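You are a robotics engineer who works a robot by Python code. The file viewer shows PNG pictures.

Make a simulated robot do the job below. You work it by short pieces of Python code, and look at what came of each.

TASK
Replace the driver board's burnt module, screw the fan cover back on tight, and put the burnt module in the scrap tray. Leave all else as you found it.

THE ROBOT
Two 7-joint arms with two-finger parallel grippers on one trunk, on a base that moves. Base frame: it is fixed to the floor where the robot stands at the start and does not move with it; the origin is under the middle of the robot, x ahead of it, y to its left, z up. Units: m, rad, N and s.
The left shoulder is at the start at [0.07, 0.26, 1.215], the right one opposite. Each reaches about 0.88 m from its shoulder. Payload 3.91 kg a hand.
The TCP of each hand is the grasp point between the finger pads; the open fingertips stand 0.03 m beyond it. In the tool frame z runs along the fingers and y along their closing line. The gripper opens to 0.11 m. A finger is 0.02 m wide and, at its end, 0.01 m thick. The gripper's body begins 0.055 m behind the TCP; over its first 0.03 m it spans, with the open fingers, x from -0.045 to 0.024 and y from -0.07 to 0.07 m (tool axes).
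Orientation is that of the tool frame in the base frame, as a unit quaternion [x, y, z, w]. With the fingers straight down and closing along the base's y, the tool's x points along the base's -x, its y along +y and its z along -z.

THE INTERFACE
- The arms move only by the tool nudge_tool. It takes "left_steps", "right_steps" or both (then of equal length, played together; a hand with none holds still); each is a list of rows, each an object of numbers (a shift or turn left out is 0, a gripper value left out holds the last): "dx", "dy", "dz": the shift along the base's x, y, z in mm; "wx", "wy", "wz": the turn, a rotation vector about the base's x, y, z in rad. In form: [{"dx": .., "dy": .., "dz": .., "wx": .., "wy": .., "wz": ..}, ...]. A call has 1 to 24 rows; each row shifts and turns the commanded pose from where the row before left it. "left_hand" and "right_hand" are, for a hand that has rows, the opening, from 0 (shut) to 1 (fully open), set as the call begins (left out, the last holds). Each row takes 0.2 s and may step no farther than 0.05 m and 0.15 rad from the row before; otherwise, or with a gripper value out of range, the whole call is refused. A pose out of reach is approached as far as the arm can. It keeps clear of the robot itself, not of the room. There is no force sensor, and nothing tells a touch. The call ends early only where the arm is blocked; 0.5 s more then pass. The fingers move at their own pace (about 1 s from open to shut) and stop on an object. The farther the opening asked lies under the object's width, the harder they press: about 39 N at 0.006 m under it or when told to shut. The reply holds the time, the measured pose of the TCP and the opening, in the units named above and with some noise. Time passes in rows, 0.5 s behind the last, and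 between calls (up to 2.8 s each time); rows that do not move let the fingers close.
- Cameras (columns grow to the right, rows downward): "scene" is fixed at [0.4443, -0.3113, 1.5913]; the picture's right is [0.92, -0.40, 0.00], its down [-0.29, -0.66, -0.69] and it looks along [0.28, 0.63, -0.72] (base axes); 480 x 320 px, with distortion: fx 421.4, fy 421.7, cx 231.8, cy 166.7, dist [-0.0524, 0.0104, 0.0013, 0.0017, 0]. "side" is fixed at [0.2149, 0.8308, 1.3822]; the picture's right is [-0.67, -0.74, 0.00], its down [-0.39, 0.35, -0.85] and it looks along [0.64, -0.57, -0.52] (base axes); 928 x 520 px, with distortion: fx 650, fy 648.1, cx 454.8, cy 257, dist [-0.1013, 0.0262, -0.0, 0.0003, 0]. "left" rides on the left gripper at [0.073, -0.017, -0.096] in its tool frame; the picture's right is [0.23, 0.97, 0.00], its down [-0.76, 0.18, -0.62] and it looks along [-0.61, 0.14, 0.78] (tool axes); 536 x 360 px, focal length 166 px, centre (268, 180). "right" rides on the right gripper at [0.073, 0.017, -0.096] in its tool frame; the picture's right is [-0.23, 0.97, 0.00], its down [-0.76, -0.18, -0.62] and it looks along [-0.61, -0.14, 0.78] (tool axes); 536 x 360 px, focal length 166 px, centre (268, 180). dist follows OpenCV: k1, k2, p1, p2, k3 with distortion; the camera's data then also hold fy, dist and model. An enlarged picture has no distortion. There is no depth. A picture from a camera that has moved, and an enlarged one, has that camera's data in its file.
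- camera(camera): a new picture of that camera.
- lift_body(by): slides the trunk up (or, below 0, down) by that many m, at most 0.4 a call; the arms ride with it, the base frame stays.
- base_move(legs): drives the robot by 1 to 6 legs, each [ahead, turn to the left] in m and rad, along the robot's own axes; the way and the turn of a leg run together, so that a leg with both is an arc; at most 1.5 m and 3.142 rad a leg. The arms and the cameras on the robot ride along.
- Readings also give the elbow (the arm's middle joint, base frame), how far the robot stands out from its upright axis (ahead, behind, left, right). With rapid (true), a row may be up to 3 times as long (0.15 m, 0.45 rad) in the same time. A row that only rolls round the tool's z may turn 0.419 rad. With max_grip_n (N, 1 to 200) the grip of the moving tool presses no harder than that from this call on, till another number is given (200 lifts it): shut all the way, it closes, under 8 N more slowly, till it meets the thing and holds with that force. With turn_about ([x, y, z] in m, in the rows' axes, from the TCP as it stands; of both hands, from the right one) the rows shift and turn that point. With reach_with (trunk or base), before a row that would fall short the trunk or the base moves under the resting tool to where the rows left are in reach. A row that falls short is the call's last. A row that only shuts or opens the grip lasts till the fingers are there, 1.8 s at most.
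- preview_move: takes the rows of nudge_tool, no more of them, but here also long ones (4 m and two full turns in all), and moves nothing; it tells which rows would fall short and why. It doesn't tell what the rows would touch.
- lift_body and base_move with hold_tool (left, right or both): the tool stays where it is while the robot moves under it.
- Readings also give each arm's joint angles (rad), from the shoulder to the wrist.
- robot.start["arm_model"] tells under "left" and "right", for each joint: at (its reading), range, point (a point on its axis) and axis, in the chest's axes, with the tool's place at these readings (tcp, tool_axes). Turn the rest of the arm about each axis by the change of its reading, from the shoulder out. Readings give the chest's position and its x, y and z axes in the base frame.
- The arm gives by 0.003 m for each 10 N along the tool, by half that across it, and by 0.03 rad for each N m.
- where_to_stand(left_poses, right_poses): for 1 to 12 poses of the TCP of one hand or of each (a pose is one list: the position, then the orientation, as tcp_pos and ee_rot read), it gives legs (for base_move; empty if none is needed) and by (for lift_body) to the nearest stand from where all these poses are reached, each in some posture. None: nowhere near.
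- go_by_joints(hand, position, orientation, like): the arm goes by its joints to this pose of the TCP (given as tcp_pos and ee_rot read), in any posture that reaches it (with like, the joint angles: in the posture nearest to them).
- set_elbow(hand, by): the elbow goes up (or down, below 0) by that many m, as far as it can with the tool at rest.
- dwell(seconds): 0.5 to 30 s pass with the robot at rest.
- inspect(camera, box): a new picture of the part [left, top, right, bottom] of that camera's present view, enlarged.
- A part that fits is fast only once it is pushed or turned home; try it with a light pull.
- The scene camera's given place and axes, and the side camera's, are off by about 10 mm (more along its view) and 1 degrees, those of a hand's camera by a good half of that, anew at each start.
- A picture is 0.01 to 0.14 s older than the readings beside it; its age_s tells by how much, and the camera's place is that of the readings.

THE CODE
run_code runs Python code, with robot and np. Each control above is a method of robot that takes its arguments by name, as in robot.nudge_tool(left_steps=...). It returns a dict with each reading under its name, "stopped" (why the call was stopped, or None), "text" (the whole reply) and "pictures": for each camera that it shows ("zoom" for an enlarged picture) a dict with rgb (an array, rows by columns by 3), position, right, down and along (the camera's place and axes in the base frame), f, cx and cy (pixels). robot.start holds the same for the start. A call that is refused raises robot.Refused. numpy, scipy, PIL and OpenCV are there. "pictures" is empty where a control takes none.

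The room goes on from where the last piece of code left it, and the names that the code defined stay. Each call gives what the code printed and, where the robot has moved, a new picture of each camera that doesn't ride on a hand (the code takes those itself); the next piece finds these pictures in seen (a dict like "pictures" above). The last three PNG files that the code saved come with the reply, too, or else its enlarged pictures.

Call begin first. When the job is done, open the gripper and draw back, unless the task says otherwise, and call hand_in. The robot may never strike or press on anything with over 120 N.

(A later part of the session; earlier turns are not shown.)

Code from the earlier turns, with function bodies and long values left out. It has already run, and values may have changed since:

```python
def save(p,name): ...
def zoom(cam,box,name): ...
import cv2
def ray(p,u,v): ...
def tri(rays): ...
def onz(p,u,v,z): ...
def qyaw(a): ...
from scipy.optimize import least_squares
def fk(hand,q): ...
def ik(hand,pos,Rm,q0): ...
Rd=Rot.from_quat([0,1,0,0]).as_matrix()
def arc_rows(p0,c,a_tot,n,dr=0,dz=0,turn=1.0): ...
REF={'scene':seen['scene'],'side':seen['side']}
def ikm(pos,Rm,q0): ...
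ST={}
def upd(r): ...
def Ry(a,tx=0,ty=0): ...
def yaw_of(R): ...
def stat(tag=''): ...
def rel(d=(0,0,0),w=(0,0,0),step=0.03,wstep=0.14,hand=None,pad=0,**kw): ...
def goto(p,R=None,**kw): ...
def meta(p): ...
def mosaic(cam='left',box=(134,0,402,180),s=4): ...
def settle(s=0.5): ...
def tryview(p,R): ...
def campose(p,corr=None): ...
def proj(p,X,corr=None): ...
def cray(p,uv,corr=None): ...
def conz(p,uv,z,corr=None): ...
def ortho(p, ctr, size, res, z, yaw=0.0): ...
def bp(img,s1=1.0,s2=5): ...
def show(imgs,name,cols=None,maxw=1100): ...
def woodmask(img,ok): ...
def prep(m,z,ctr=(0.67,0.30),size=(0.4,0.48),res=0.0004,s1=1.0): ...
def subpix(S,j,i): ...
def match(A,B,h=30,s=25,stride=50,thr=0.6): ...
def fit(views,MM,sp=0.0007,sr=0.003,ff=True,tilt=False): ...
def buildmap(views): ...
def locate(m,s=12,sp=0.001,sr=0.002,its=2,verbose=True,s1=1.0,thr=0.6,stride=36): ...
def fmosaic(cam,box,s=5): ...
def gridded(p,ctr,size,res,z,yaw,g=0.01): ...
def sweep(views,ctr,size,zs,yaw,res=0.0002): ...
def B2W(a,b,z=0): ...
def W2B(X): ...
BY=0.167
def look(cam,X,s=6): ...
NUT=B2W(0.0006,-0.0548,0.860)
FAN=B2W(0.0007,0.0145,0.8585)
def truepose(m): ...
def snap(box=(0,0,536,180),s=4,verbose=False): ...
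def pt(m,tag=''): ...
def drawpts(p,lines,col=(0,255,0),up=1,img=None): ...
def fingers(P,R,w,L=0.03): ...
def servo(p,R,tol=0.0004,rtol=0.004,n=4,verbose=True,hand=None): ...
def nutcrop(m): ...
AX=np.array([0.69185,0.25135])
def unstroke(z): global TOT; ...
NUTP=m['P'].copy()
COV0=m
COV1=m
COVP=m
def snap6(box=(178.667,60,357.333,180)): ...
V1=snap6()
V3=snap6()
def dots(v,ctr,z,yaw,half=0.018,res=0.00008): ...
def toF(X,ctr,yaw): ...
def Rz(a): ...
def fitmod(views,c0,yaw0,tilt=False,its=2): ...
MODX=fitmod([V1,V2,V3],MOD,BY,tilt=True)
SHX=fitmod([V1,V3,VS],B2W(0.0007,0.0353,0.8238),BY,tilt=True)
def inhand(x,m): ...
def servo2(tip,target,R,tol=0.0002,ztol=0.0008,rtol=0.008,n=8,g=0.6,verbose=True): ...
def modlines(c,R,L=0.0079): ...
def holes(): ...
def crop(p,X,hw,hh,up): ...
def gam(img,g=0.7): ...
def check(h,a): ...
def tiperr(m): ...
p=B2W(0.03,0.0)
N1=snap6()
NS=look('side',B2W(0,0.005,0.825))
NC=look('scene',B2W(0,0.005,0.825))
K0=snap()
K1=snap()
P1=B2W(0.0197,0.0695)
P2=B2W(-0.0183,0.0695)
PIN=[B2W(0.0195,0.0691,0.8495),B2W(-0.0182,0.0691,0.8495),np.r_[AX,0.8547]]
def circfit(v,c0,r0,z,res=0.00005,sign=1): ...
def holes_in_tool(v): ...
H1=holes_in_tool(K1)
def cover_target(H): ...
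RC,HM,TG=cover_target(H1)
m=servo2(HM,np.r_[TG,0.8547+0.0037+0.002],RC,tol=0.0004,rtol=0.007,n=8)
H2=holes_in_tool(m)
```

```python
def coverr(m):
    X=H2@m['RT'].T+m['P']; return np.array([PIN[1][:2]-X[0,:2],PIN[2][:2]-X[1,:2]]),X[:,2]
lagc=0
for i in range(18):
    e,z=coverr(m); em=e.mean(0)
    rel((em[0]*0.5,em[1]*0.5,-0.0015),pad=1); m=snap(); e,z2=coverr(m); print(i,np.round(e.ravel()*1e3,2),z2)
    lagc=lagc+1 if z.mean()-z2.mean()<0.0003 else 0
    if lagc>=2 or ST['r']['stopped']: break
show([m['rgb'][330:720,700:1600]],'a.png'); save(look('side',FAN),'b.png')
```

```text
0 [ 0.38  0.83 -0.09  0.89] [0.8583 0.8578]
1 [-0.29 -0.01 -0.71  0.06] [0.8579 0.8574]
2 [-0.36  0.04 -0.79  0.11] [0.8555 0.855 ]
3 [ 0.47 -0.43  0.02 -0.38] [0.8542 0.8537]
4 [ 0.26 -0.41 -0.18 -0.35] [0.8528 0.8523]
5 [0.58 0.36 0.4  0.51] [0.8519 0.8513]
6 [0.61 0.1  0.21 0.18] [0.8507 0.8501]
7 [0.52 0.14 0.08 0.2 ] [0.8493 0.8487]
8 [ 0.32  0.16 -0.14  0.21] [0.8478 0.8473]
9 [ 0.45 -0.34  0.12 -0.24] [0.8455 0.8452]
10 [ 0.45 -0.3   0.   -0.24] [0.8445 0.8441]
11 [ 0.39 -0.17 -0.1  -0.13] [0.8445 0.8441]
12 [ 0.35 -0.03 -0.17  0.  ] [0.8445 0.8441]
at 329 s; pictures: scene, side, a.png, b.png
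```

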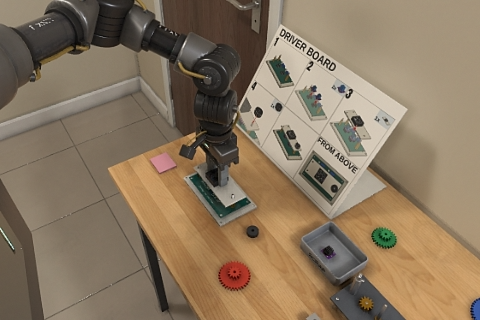

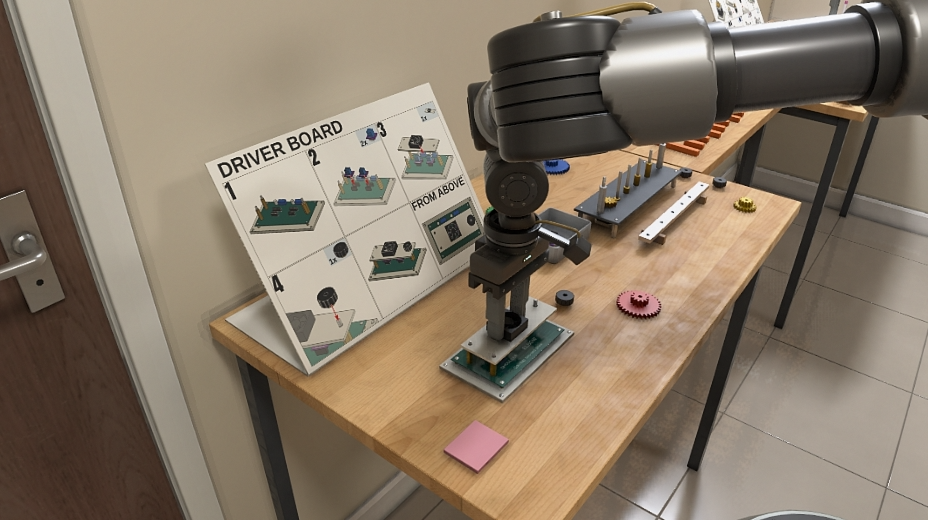

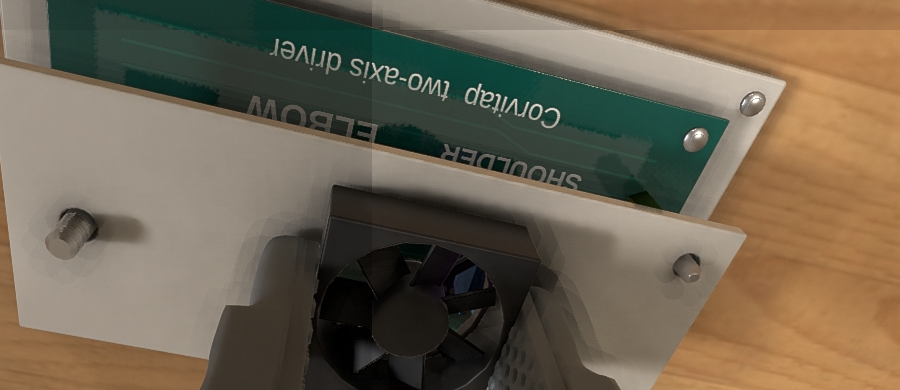

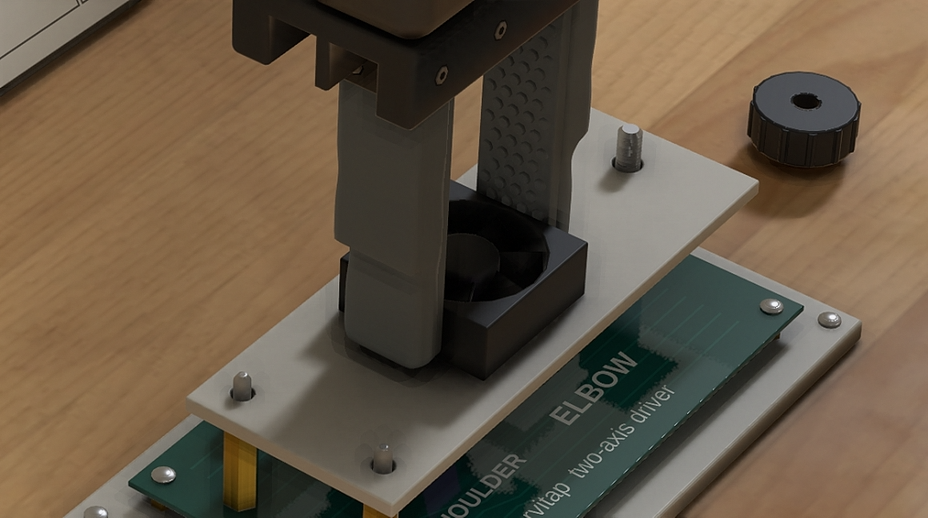

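```python
rel((0,0,0.003),pad=1); rel(hand=0.52,pad=4); rel((0,0,0.035),step=0.012)
YN=0.047
goto([NUTP[0],NUTP[1],0.912],Ry(YN),step=0.025,hand=0.4); goto([NUTP[0],NUTP[1],0.87],Ry(YN),step=0.015); settle()
h=snap6(); pt(h)
ZN=0.8003+0.0156
cN,rN,e=circfit(h,NUTP,0.0034,ZN); print('nut hole',cN,rN,e)
a=look('side',np.r_[NUTP[:2],0.81]); print(circfit(a,NUTP,0.0034,ZN))
show([gridded(v,cN,(0.036,0.036),0.00008,ZN,0,0.005) for v in (h,a)],'a.png')
```

```text
true p [0.7059 0.169  0.8693] yaw 0.0473 z [ 0.0018 -0.0004 -1.    ] | read-true mm [ 0.81 -0.13  0.04] w 0.0446
nut hole [0.7049 0.168  0.8159] 0.0032571149999584517 0.046025801311202826
(array([0.7055, 0.1672, 0.8159]), np.float64(0.0035405330199861284), np.float64(0.12377061192975343))
at 336 s; pictures: scene, side, a.png
```

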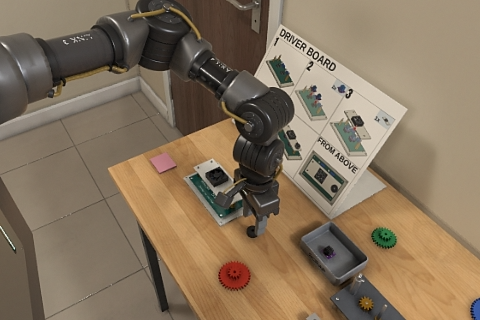

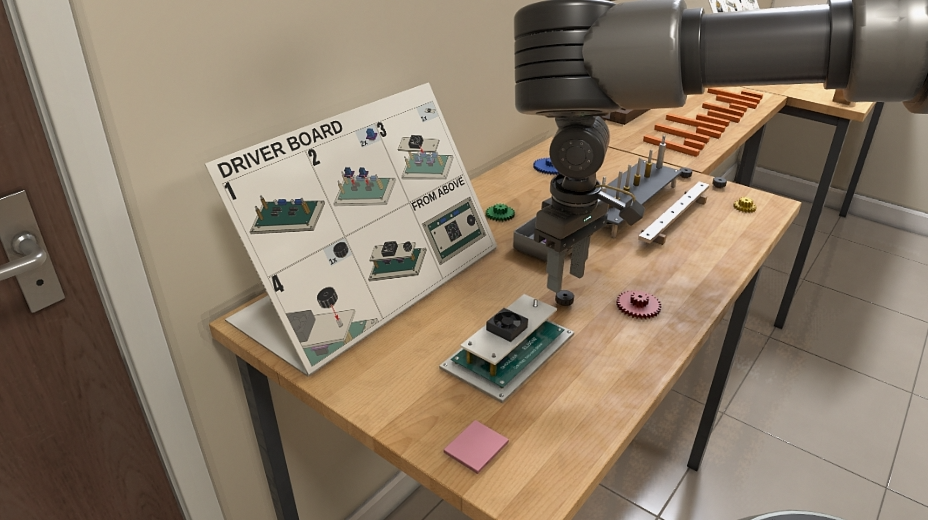

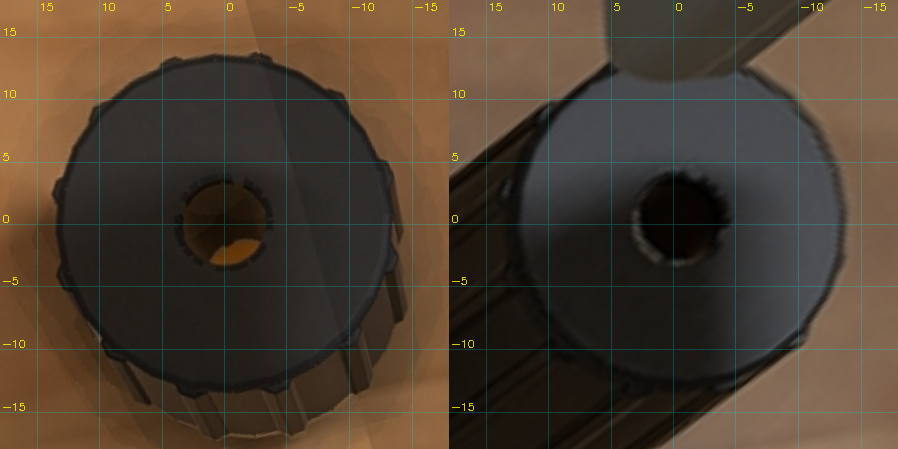

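```python
NC_=np.array([cN[0]+0.00005,cN[1]-0.0001])
m=servo2(np.zeros(3),np.r_[NC_,0.8555],Ry(YN),tol=0.001,n=2)
m=servo2(np.zeros(3),np.r_[NC_,0.8337],Ry(YN),tol=0.0004,ztol=0.0006,n=6); pt(m)
rel(hand=0.0,pad=6,max_grip_n=40); J0=snap6(); pt(J0,'grip')
rel((0,0,0.015),step=0.004,pad=1); J1=snap6(); pt(J1,'lift')
def bore_in_tool(v,zt):
    X=v['P']+v['RT']@[0,0,zt]; c,r,e=circfit(v,X,0.0034,X[2]); t=v['RT'].T@(c-v['P']); print('  bore r %.2f e %.2f'%(r*1e3,e),np.round(t*1e3,2)); return t
ZTN=J0['P'][2]-ZN; print(ZTN)
bore_in_tool(J0,ZTN); NB=bore_in_tool(J1,ZTN)
X=J1['P']+J1['RT']@[0,0,ZTN]
show([gam(gridded(J1,X,(0.036,0.036),0.00008,X[2],yaw_of(J1['RT']),0.005))],'a.png')
```

```text
err mm [ -0.97  -1.12 -13.77] mrad [ 0.3  1.8 -0.4]
  err mm [0.4  0.98 0.29] mrad [0.3 1.  0.4]
  err mm [1.13 0.55 0.2 ] mrad [ 0.5  1.7 -0.2]
  err mm [  1.13   0.56 -21.6 ] mrad [ 0.5  1.8 -0.2]
  err mm [-0.47  0.14  0.17] mrad [ 0.6  1.4 -0.5]
  err mm [ 0.43 -0.21  0.23] mrad [ 0.6  1.7 -0. ]
  err mm [-0.66  0.2   0.43] mrad [ 0.4  1.6 -0.3]
  err mm [-0.77  0.35 -0.47] mrad [ 0.6  1.5 -0.1]
  err mm [-0.4  -0.99 -0.33] mrad [0.8 1.4 0. ]
  err mm [-0.07  0.05 -0.16] mrad [ 0.5  1.4 -0.3]
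 true p [0.705  0.1678 0.8339] yaw 0.0473 z [ 0.0014 -0.0005 -1.    ] | read-true mm [ 0.61 -0.35  0.14] w 0.0446
grip true p [0.7045 0.1683 0.8336] yaw 0.0465 z [-0.0015 -0.0072 -1.    ] | read-true mm [ 0.61 -0.36  0.07] w 0.0251
lift true p [0.7043 0.168  0.8489] yaw 0.0463 z [-0.0017 -0.008  -1.    ] | read-true mm [ 0.04 -0.61  0.71] w 0.0251
0.017728457057848424
  bore r 3.20 e 0.09 [ 0.22 -0.02 17.73]
  bore r 3.24 e 0.12 [ 0.18  0.01 17.73]
at 346 s; pictures: scene, side, a.png
```

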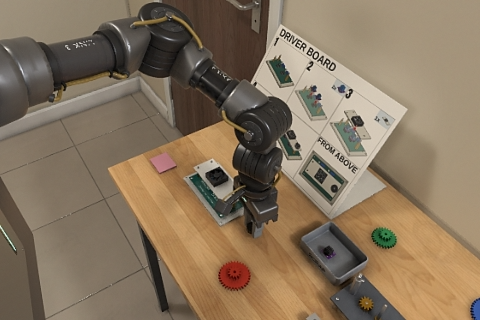

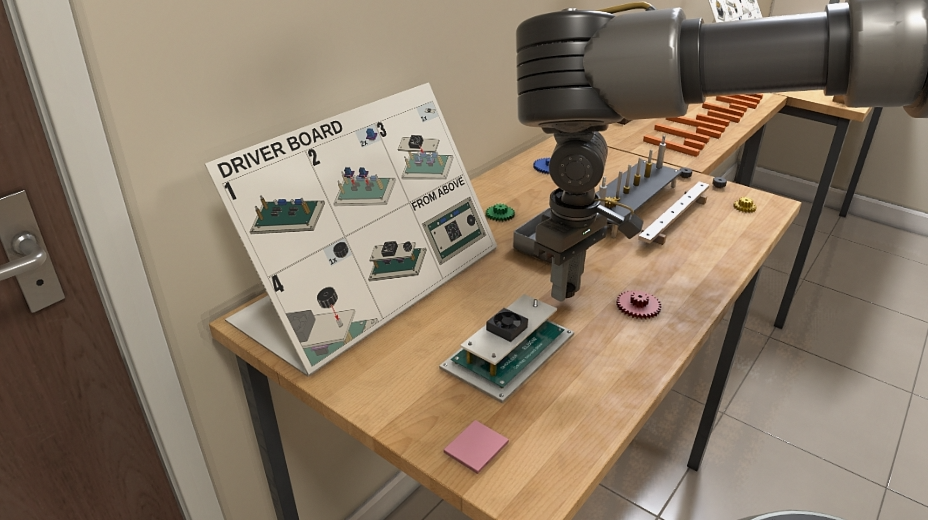

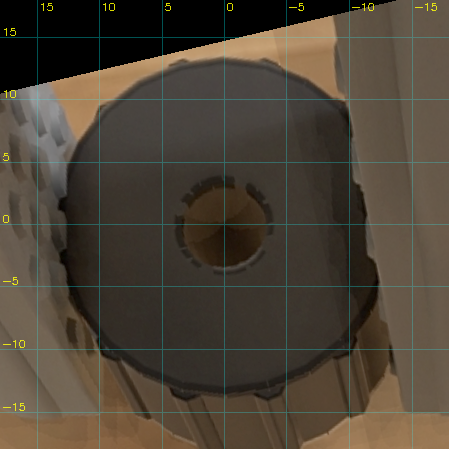

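```python
NT=np.array([NB[0],NB[1],ZTN+0.0156])
rel((0,0,0.06),step=0.015); goto([AX[0],AX[1],0.908],Ry(YN),step=0.025); goto([AX[0],AX[1],0.895],step=0.006)
m=servo2(NT,np.r_[AX,0.8547+0.0015],Ry(YN),tol=0.0003,ztol=0.0008,n=10); pt(m)
def nuterr(m): return np.r_[AX,0.8445]-(m['P']+m['RT']@NT)
stall=0
for i in range(14):
    e=nuterr(m); rel((e[0]*0.4,e[1]*0.4,-0.001),pad=1); m=snap(); e2=nuterr(m); print(i,np.round(e2*1e3,2))
    stall=stall+1 if e2[2]-e[2]<0.00015 else 0
    if stall>=2 or ST['r']['stopped']: break
save(look('side',NUT-[0,0,0.01]),'a.png'); show([nutcrop(m)],'b.png')
```

```text
err mm [ 0.43 -0.25 -4.44] mrad [-1.3  1.2  0.2]
  err mm [-0.05 -0.3  -0.62] mrad [-1.4  1.5  0.9]
  err mm [-0.24 -0.6  -0.9 ] mrad [-1.4  1.8  0.6]
  err mm [-0.23 -0.62 -0.89] mrad [-1.3  1.9  0.6]
  err mm [-0.    0.37  0.3 ] mrad [-1.3  1.9  0.6]
  err mm [0.04 0.37 0.3 ] mrad [-1.3  1.8  0.6]
  err mm [-0.26  0.4  -0.4 ] mrad [-1.3  1.9  0.5]
  err mm [-0.2   0.48 -0.24] mrad [-1.4  1.7  0.6]
  err mm [ 0.59  0.16 -0.04] mrad [-1.3  1.8  0.6]
  err mm [ 0.59  0.14 -0.04] mrad [-1.3  1.6  0.6]
  err mm [ 0.06 -0.72  0.14] mrad [-1.3  1.8  0.7]
 true p [0.6919 0.252  0.8894] yaw 0.0463 z [ 0.0018  0.0013 -1.    ] | read-true mm [0.39 0.38 0.51] w 0.0251
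0 [ -1.11  -0.37 -10.35]
1 [ 0.21  0.29 -9.25]
2 [-0.44 -0.43 -9.01]
3 [-0.54 -0.32 -7.82]
4 [-0.55 -0.31 -7.77]
5 [-0.63 -0.19 -6.24]
6 [-0.23  0.34 -5.01]
7 [ 0.   -0.   -4.14]
8 [ 0.   -0.   -4.14]
9 [-0.   -0.   -4.14]
at 362 s; pictures: scene, side, a.png, b.png
```

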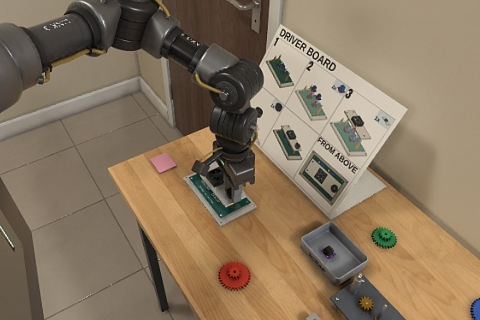

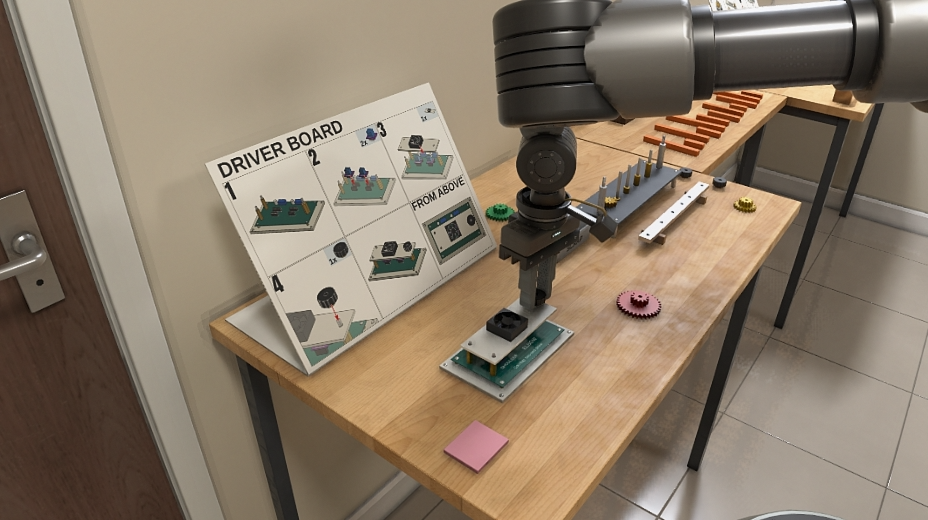

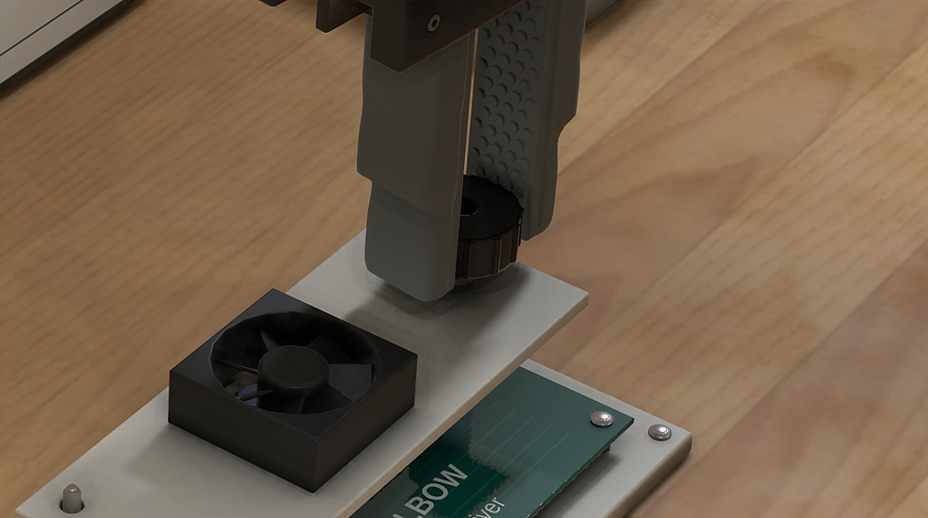

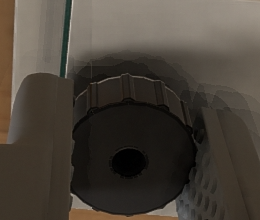

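```python
TIN=0.0
def screw(n=9,a=0.5236,pr=True):
    global TIN
    C=[]
    for k in range(n):
        y0=yaw_of(ST['R']); rel(d=(0,0,-a/6.283*0.001),w=(0,0,-a),wstep=0.11); TIN+=a
        m=snap(); dy=(yaw_of(ST['R'])-y0+np.pi)%(2*np.pi)-np.pi
        if pr: print('%.2f'%TIN,np.round(nuterr(m)*1e3,2),'turned %.3f'%dy,m['w'])
        C.append(nutcrop(m))
        if ST['r']['stopped'] or abs(dy+a)>0.03: break
    show(C,'b.png',3); return m
m=screw(); stat()
rel((0,0,0.004),pad=1); m=snap(); print('light pull',np.round(nuterr(m)*1e3,2))
rel((0,0,-0.002),pad=1)
save(look('side',NUT-[0,0,0.01]),'a.png')
```

```text
0.52 [-0.01  0.02 -4.03] turned -0.522 0.0251
1.05 [ 0.    0.05 -3.95] turned -0.525 0.0251
1.57 [ 0.01  0.09 -3.87] turned -0.524 0.0251
2.09 [ 0.05  0.1  -3.81] turned -0.522 0.0251
2.62 [ 0.08  0.1  -3.7 ] turned -0.522 0.0251
3.14 [ 0.1   0.08 -3.62] turned -0.526 0.0251
3.67 [ 0.15  0.05 -3.53] turned -0.529 0.0251
4.19 [ 0.15  0.01 -3.45] turned -0.521 0.0251
4.71 [ 0.12 -0.04 -3.36] turned -0.525 0.0251
 p [0.6916 0.2523 0.8816] yaw 1.6132 z [-0.0015  0.0042 -1.    ] w 0.0251 q [ 1.548  0.677 -2.135  1.663 -1.    -0.07  -2.14 ] stop None
light pull [ 0.11 -0.03 -3.38]
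at 376 s; pictures: scene, side, b.png, a.png
```

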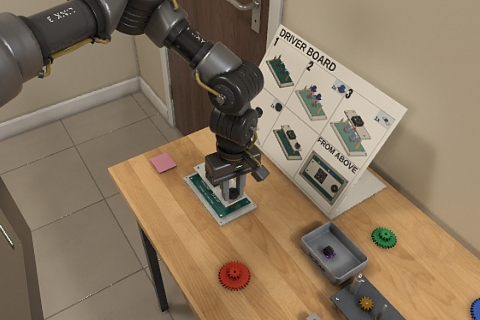

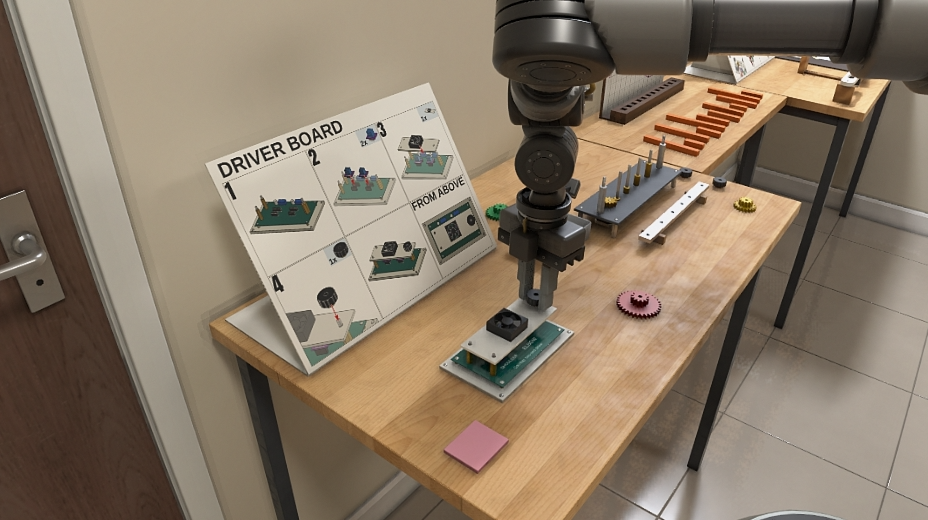

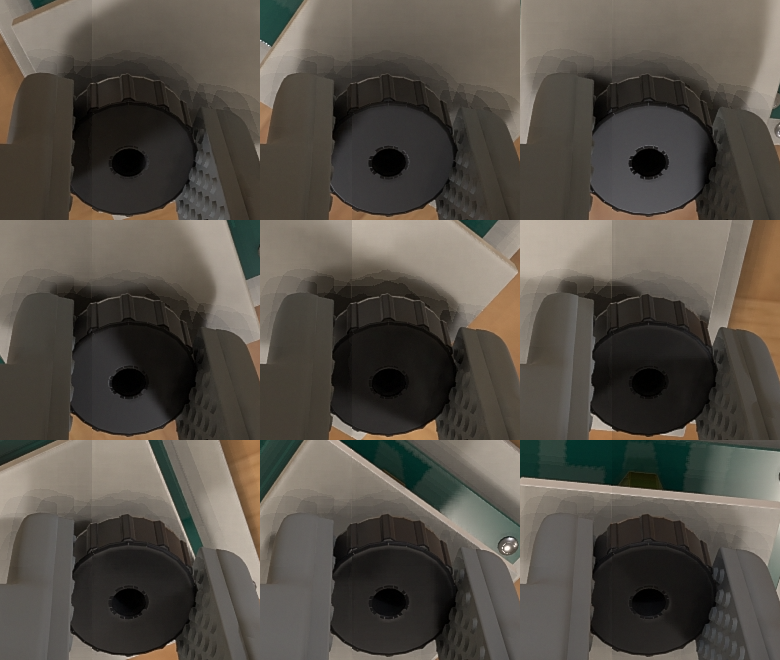

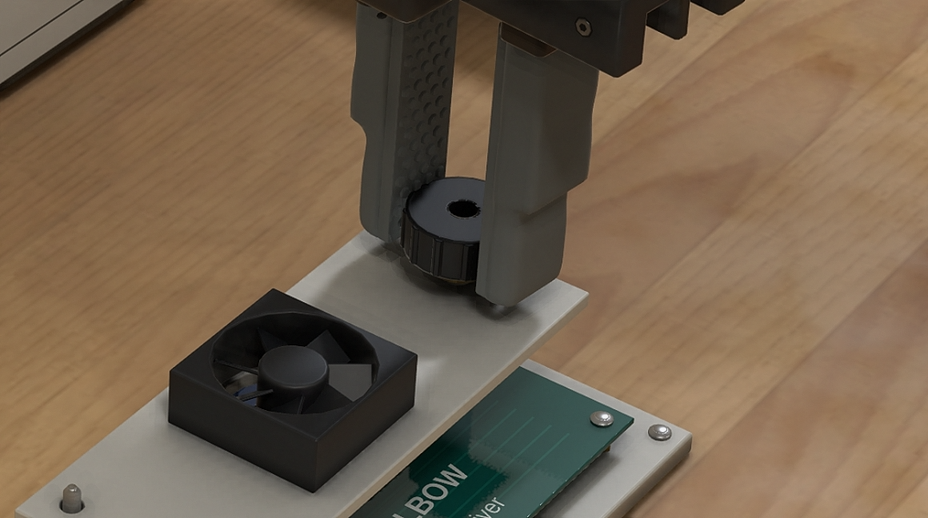

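```python
def regrip(back=4.712):
    rel(hand=0.36,pad=3)
    rel(w=(0,0,back),wstep=0.3)
    z=0.8778+0.0041-TIN/6.283*0.001
    m=servo2(np.zeros(3),np.r_[AX,z],Ry(yaw_of(ST['R'])),tol=0.0005,ztol=0.0007,rtol=0.01,n=5,verbose=False)
    rel(hand=0.0,pad=5,max_grip_n=40); m=snap(); pt(m,'grip'); return m
for s_ in range(4):
    m=regrip(); z0=m['P'][2]; rel((0,0,-0.0005)); t0=TIN
    m=screw(3,1.5707,pr=False); print('TIN %.2f'%TIN,'sank mm %.2f'%((z0-m['P'][2])*1e3),'expected %.2f'%((TIN-t0)/6.283),ST['r']['stopped'])
    if abs(TIN-t0-4.712)>0.01 or ST['r']['stopped']: break
    rel((0,0,0.0005))
stat(); save(look('side',NUT-[0,0,0.01]),'a.png')
```

```text
grip true p [0.6917 0.2514 0.8813] yaw 0.0439 z [-0.002  -0.0005 -1.    ] | read-true mm [-0.62 -0.66  0.32] w 0.025
TIN 9.42 sank mm 0.75 expected 0.75 None
grip true p [0.6915 0.2512 0.881 ] yaw 0.0361 z [-0.0008  0.0045 -1.    ] | read-true mm [-0.79 -0.43 -0.65] w 0.0251
TIN 14.14 sank mm 0.74 expected 0.75 None
grip true p [0.692  0.2514 0.8807] yaw 0.0379 z [-0.0009 -0.0036 -1.    ] | read-true mm [-0.92  0.55  0.1 ] w 0.0252
TIN 18.85 sank mm 0.74 expected 0.75 None
grip true p [0.6924 0.2512 0.8783] yaw 0.0337 z [-0.0014  0.0055 -1.    ] | read-true mm [0.8  0.36 0.73] w 0.0251
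TIN 23.56 sank mm 0.73 expected 0.75 None
 p [0.6911 0.2529 0.8779] yaw 1.6019 z [-0.0001  0.0057 -1.    ] w 0.0251 q [ 1.557  0.663 -2.175  1.66  -0.969 -0.065 -2.138] stop None
at 453 s; pictures: scene, side, b.png, a.png
```

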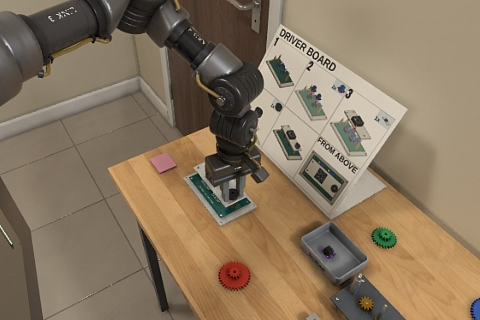

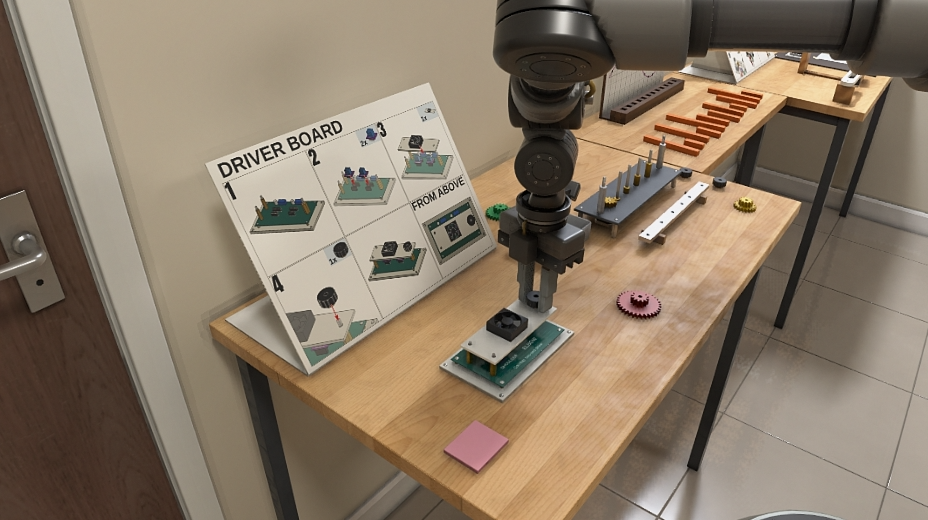

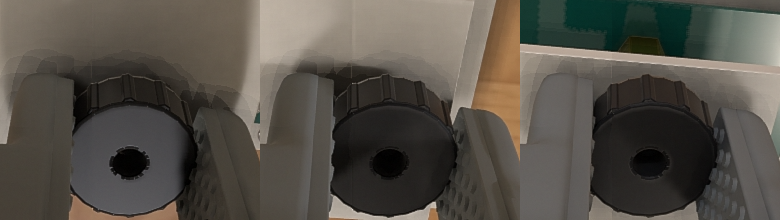

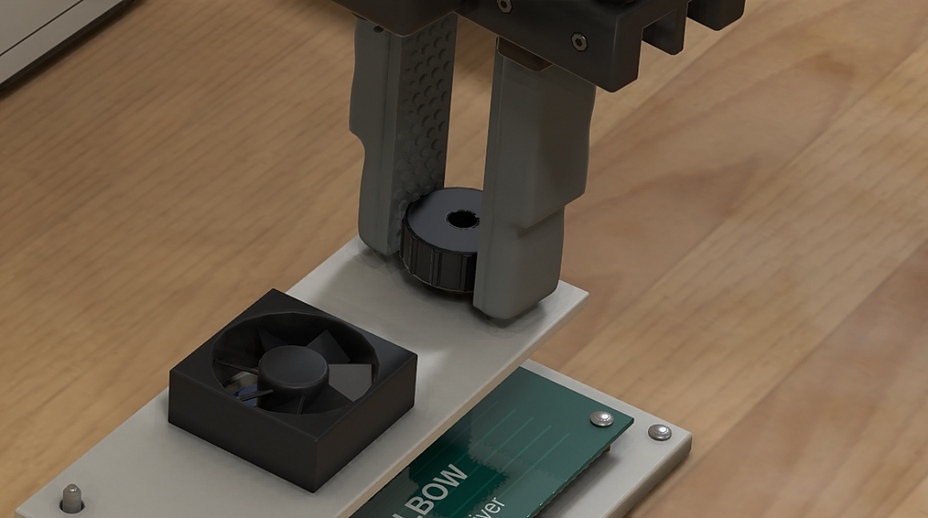

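```python
m=regrip(); rel((0,0,-0.0005)); R0=snap6(); 
def unwrap(v,zt):
    th=np.radians(np.arange(-60,30,0.25)); zz=np.linspace(zt+0.002,zt+0.009,30)
    T=np.stack([np.outer(np.ones_like(zz),0.0134*np.cos(th)),np.outer(np.ones_like(zz),0.0134*np.sin(th)),np.outer(zz,np.ones_like(th))],-1)
    uv=(proj(v,T@v['RT'].T+v['P'])-0.5).astype(np.float32); return cv2.remap(v['rgb'],uv[...,0],uv[...,1],cv2.INTER_CUBIC)
def sig(u): g=np.log(u.astype(float).mean((0,2))+5); g=np.abs(np.gradient(g)); g=cv2.GaussianBlur(g[None],(0,0),3)[0]; return g-g.mean()
zt=R0['P'][2]-0.8604; U0=unwrap(R0,zt); UU=[gam(U0,0.5)]
y0=yaw_of(R0['RT']); cmd=0
def step(a):
    global cmd
    rel(d=(0,0,-a/6.283*0.001),w=(0,0,-a),wstep=0.06,pad=1); cmd+=a
    v=snap6(); turned=(y0-yaw_of(v['RT'])+0.5)%(2*np.pi)-0.5; U=unwrap(v,zt); UU.append(gam(U,0.5))
    s0,s1=sig(U0),sig(U); sh=np.arange(-55,56); cc=[np.dot(s0[60:-60],np.roll(s1,-k)[60:-60]) for k in sh]; slip=np.radians(sh[int(np.argmax(cc))]*0.25)
    print('cmd %.2f'%cmd,'total %.2f'%(TIN+cmd),'lag %.3f'%(cmd-turned),'slip %.3f'%slip,'sank %.3f'%((R0['P'][2]-v['P'][2])*1e3),'w',v['w'],ST['r']['stopped']); return cmd-turned,slip,v
step(0.6); step(0.4)
for i in range(14):
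    lag,slip,v=step(0.1)
    if abs(lag)>0.03 or abs(slip)>0.06 or ST['r']['stopped']: break
show([cv2.resize(u,None,fx=2,fy=1.5) for u in UU],'a.png',1); save(look('side',NUT-[0,0,0.01]),'b.png')
```

```text
grip true p [0.6916 0.2512 0.8786] yaw 0.0363 z [ 0.0008  0.0044 -1.    ] | read-true mm [0.14 0.27 0.6 ] w 0.0249
cmd 0.60 total 24.16 lag 0.001 slip 0.000 sank 0.103 w 0.0249 None
cmd 1.00 total 24.56 lag 0.005 slip 0.000 sank 0.131 w 0.0249 None
cmd 1.10 total 24.66 lag 0.007 slip 0.000 sank 0.148 w 0.0249 None
cmd 1.20 total 24.76 lag 0.003 slip 0.000 sank 0.168 w 0.0249 None
cmd 1.30 total 24.86 lag 0.004 slip 0.000 sank 0.170 w 0.0249 None
cmd 1.40 total 24.96 lag 0.002 slip 0.000 sank 0.170 w 0.0249 None
cmd 1.50 total 25.06 lag 0.008 slip 0.000 sank 0.178 w 0.0249 None
cmd 1.60 total 25.16 lag 0.005 slip 0.000 sank 0.189 w 0.0249 None
cmd 1.70 total 25.26 lag 0.008 slip 0.000 sank 0.196 w 0.0249 None
cmd 1.80 total 25.36 lag 0.007 slip 0.000 sank 0.204 w 0.0249 None
cmd 1.90 total 25.46 lag 0.009 slip 0.000 sank 0.219 w 0.0249 None
cmd 2.00 total 25.56 lag 0.008 slip 0.000 sank 0.217 w 0.0249 None
cmd 2.10 total 25.66 lag 0.008 slip 0.004 sank 0.231 w 0.0249 None
cmd 2.20 total 25.76 lag 0.009 slip 0.004 sank 0.238 w 0.0249 None
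cmd 2.30 total 25.86 lag 0.012 slip 0.004 sank 0.248 w 0.0249 None
cmd 2.40 total 25.96 lag 0.012 slip 0.000 sank 0.257 w 0.0249 None
at 476 s; pictures: scene, side, a.png, b.png
```

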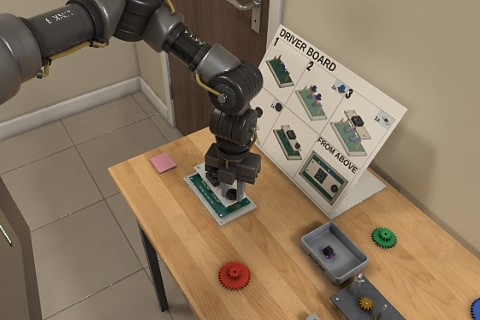

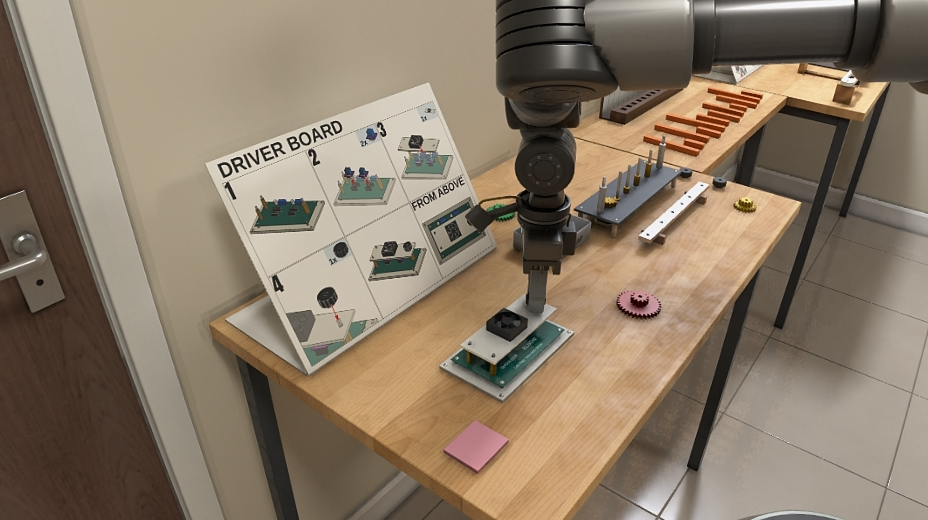

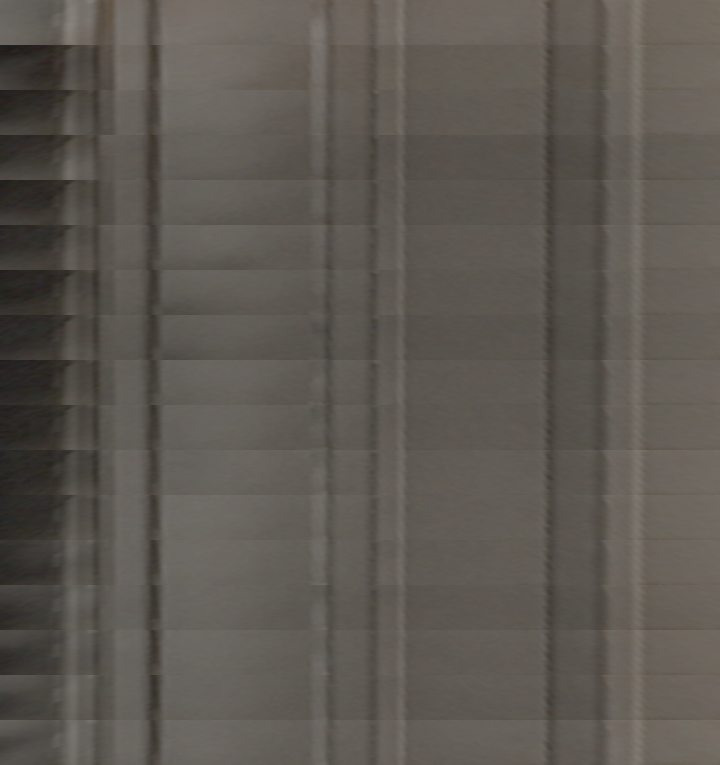

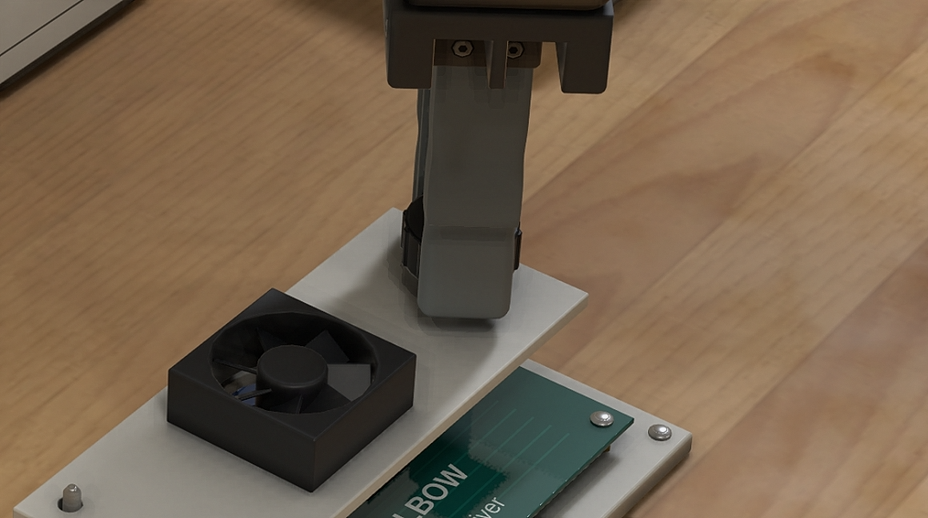

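```python
UU=[UU[0],UU[-1]]
for i in range(10):
    lag,slip,v=step(0.08)
    if abs(lag)>0.022 or abs(slip)>0.04 or ST['r']['stopped']: break
show([cv2.resize(u,None,fx=2,fy=1.5) for u in UU],'a.png',1); save(look('side',NUT-[0,0,0.01]),'b.png'); stat()
```

```text
cmd 2.48 total 26.04 lag 0.014 slip 0.000 sank 0.274 w 0.0249 None
cmd 2.56 total 26.12 lag 0.013 slip 0.000 sank 0.274 w 0.0249 None
cmd 2.64 total 26.20 lag 0.008 slip 0.000 sank 0.284 w 0.0249 None
cmd 2.72 total 26.28 lag 0.014 slip 0.000 sank 0.291 w 0.0249 None
cmd 2.80 total 26.36 lag 0.012 slip 0.000 sank 0.282 w 0.0249 None
cmd 2.88 total 26.44 lag 0.007 slip 0.000 sank 0.299 w 0.0249 None
cmd 2.96 total 26.52 lag 0.015 slip 0.000 sank 0.300 w 0.0249 None
cmd 3.04 total 26.60 lag 0.017 slip 0.000 sank 0.306 w 0.0249 None
cmd 3.12 total 26.68 lag 0.016 slip -0.004 sank 0.307 w 0.0249 None
cmd 3.20 total 26.76 lag 0.011 slip -0.004 sank 0.310 w 0.0249 None
 p [0.6916 0.2516 0.8789] yaw 3.1296 z [-0.    -0.004 -1.   ] w 0.0249 q [ 1.541  0.674 -2.152  1.653 -0.972 -0.066 -0.628] stop None
at 483 s; pictures: scene, side, a.png, b.png
```

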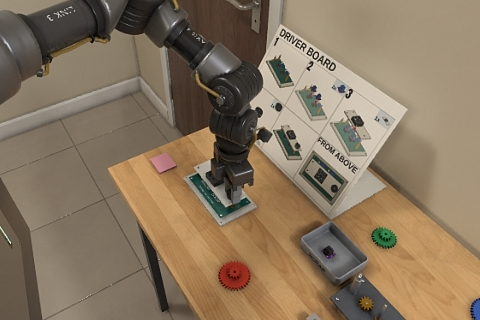

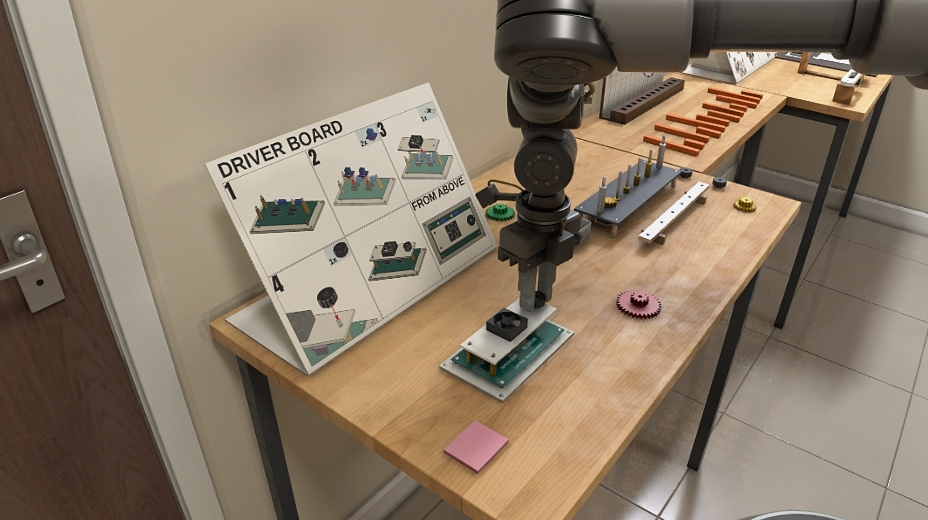

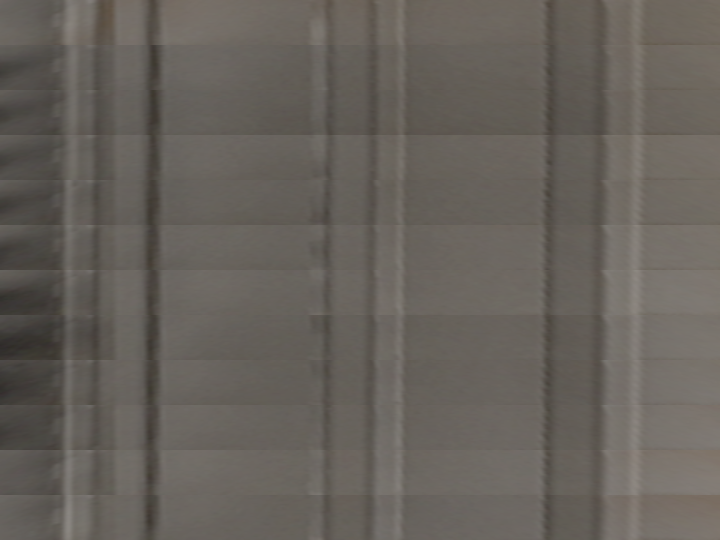

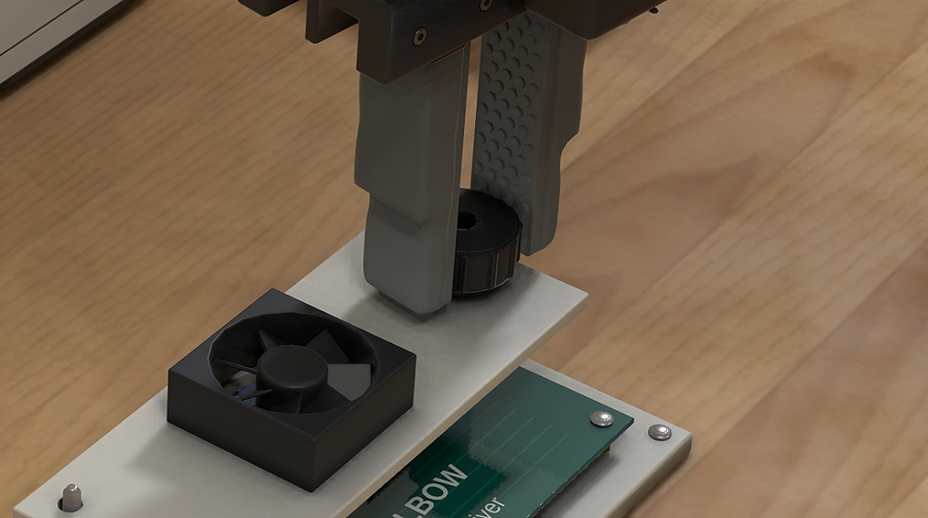

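```python
TIN+=cmd; vb=snap6(); Ub=unwrap(vb,zt)
rel((0,0,0.0005),w=(0,0,0.01)); rel(hand=0.36,pad=4); va=snap6()
def ribphase(v,z=0.8598):
    c=campose(v)[0]; t0=np.arctan2(c[1]-AX[1],c[0]-AX[0]); t0=ribphase.t0 if hasattr(ribphase,'t0') else t0; ribphase.t0=t0
    th=t0+np.radians(np.arange(-45,45,0.25)); zz=np.linspace(z-0.002,z-0.009,30)
    X=np.stack([AX[0]+np.outer(np.ones_like(zz),0.0134*np.cos(th)),AX[1]+np.outer(np.ones_like(zz),0.0134*np.sin(th)),np.outer(zz,np.ones_like(th))],-1)
    uv=(proj(v,X)-0.5).astype(np.float32); return gam(cv2.remap(v['rgb'],uv[...,0],uv[...,1],cv2.INTER_CUBIC),0.5)
show([cv2.resize(ribphase(v),None,fx=2,fy=3) for v in (vb,va)],'a.png',1)
rel((0,0,0.06),step=0.012)
A=look('side',B2W(0,0,0.83),s=4.5); Rf=REF['side_board']
def shift(A,B,X,hw,hh):
    u,v=proj(A,np.array(X)); x,y=int(u),int(v)
    f=lambda I:cv2.GaussianBlur(np.log(I['rgb'].astype(np.float32).mean(2)+10),(0,0),0.8)
    a,b=f(A),f(B); g=lambda i:np.hypot(cv2.Sobel(i,cv2.CV_32F,1,0),cv2.Sobel(i,cv2.CV_32F,0,1))
    a,b=g(a),g(b); S=cv2.matchTemplate(b[y-hh-6:y+hh+7,x-hw-6:x+hw+7],a[y-hh:y+hh+1,x-hw:x+hw+1],cv2.TM_CCOEFF_NORMED)
    j,i=np.unravel_index(S.argmax(),S.shape); d=subpix(S,j,i); px=np.linalg.norm(campose(A)[0]-X)/A['f']*1e3
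    return np.round((np.array([i,j])-6+d)*px,3),round(float(S.max()),2)
print('nut bore (right,down mm)',shift(Rf,A,np.r_[AX,0.860],18,14))
print('nut whole',shift(Rf,A,np.r_[AX,0.856],55,50))
print('fan',shift(Rf,A,FAN-[0,0,0.005],100,80)); print('cover pin end',shift(Rf,A,B2W(-0.027,0.078,0.843),25,20)); print('base bolt',shift(Rf,A,B2W(-0.043,-0.078,0.806),25,20))
show([cv2.resize(I['rgb'][40:200,470:680],None,fx=2.5,fy=2.5,interpolation=cv2.INTER_CUBIC) for I in (Rf,A)],'b.png')
```

```text
nut bore (right,down mm) (array([-0.015,  0.113]), 0.96)
nut whole (array([-0.019,  0.104]), 0.87)
fan (array([-0.346,  0.01 ]), 0.92)
cover pin end (array([-0.146, -0.214]), 0.84)
base bolt (array([-0.003,  0.002]), 1.0)
at 487 s; pictures: scene, side, a.png, b.png
```

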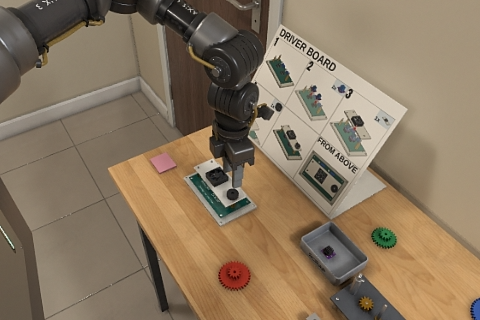

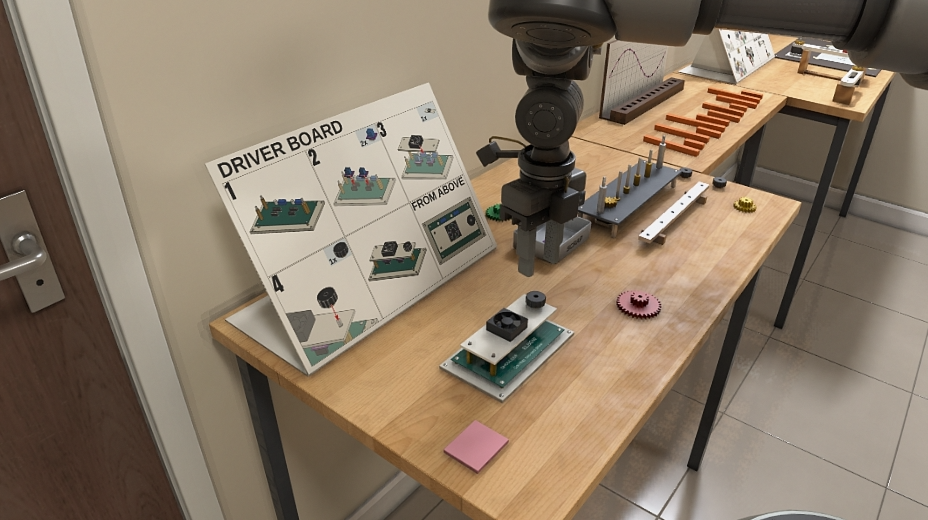

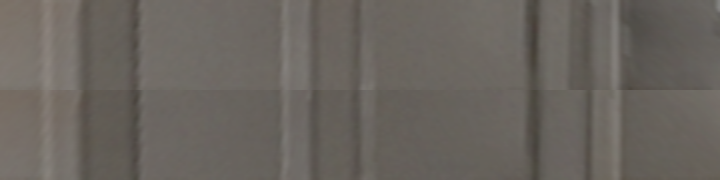

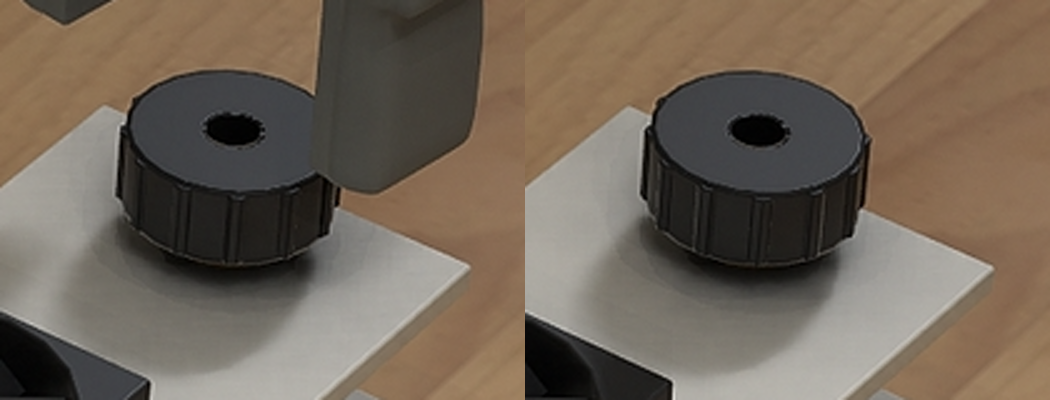

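```python
goto([0.64,0.28,1.0],step=0.025); rel(w=(0,0,3.1),wstep=0.3,hand=1.0)
d=(np.array([0.56,0.40,1.07])-ST['p'])*1e3
t=robot.preview_move(left_steps=[dict(dx=float(d[0]),dy=float(d[1]),dz=float(d[2]))])['text']; print(t)
if 'every row' in t: goto([0.56,0.40,1.07],step=0.025)
settle(10); stat()
A2=look('side',B2W(0,0,0.83),s=4.5)
print('nut since release',shift(A,A2,np.r_[AX,0.856],55,50),'vs start',shift(Rf,A2,np.r_[AX,0.860],18,14))
save(A2,'a.png')
tr=zoom('scene',[280,205,400,295],'t.png'); show([REF['tray_scene']['rgb'],tr['rgb']],'b.png')
now={c:robot.camera(camera=c)['pictures'][c]['rgb'] for c in ('scene','side')}
df=lambda c:np.clip(np.abs(now[c].astype(int)-REF[c]['rgb'])*3,0,255).astype(np.uint8)
show([df('side'),df('scene')],'c.png',1)
```

```text
every row is in reach
 p [0.5601 0.4029 1.0701] yaw -0.0500 z [ 0.002 -0.    -1.   ] w 0.1097 q [ 2.21   1.29  -2.211  2.154 -1.461  0.126  2.327] stop None
nut since release (array([-0.001,  0.005]), 0.98) vs start (array([-0.017,  0.111]), 0.96)
at 503 s; pictures: scene, side, t.png, b.png, c.png
```

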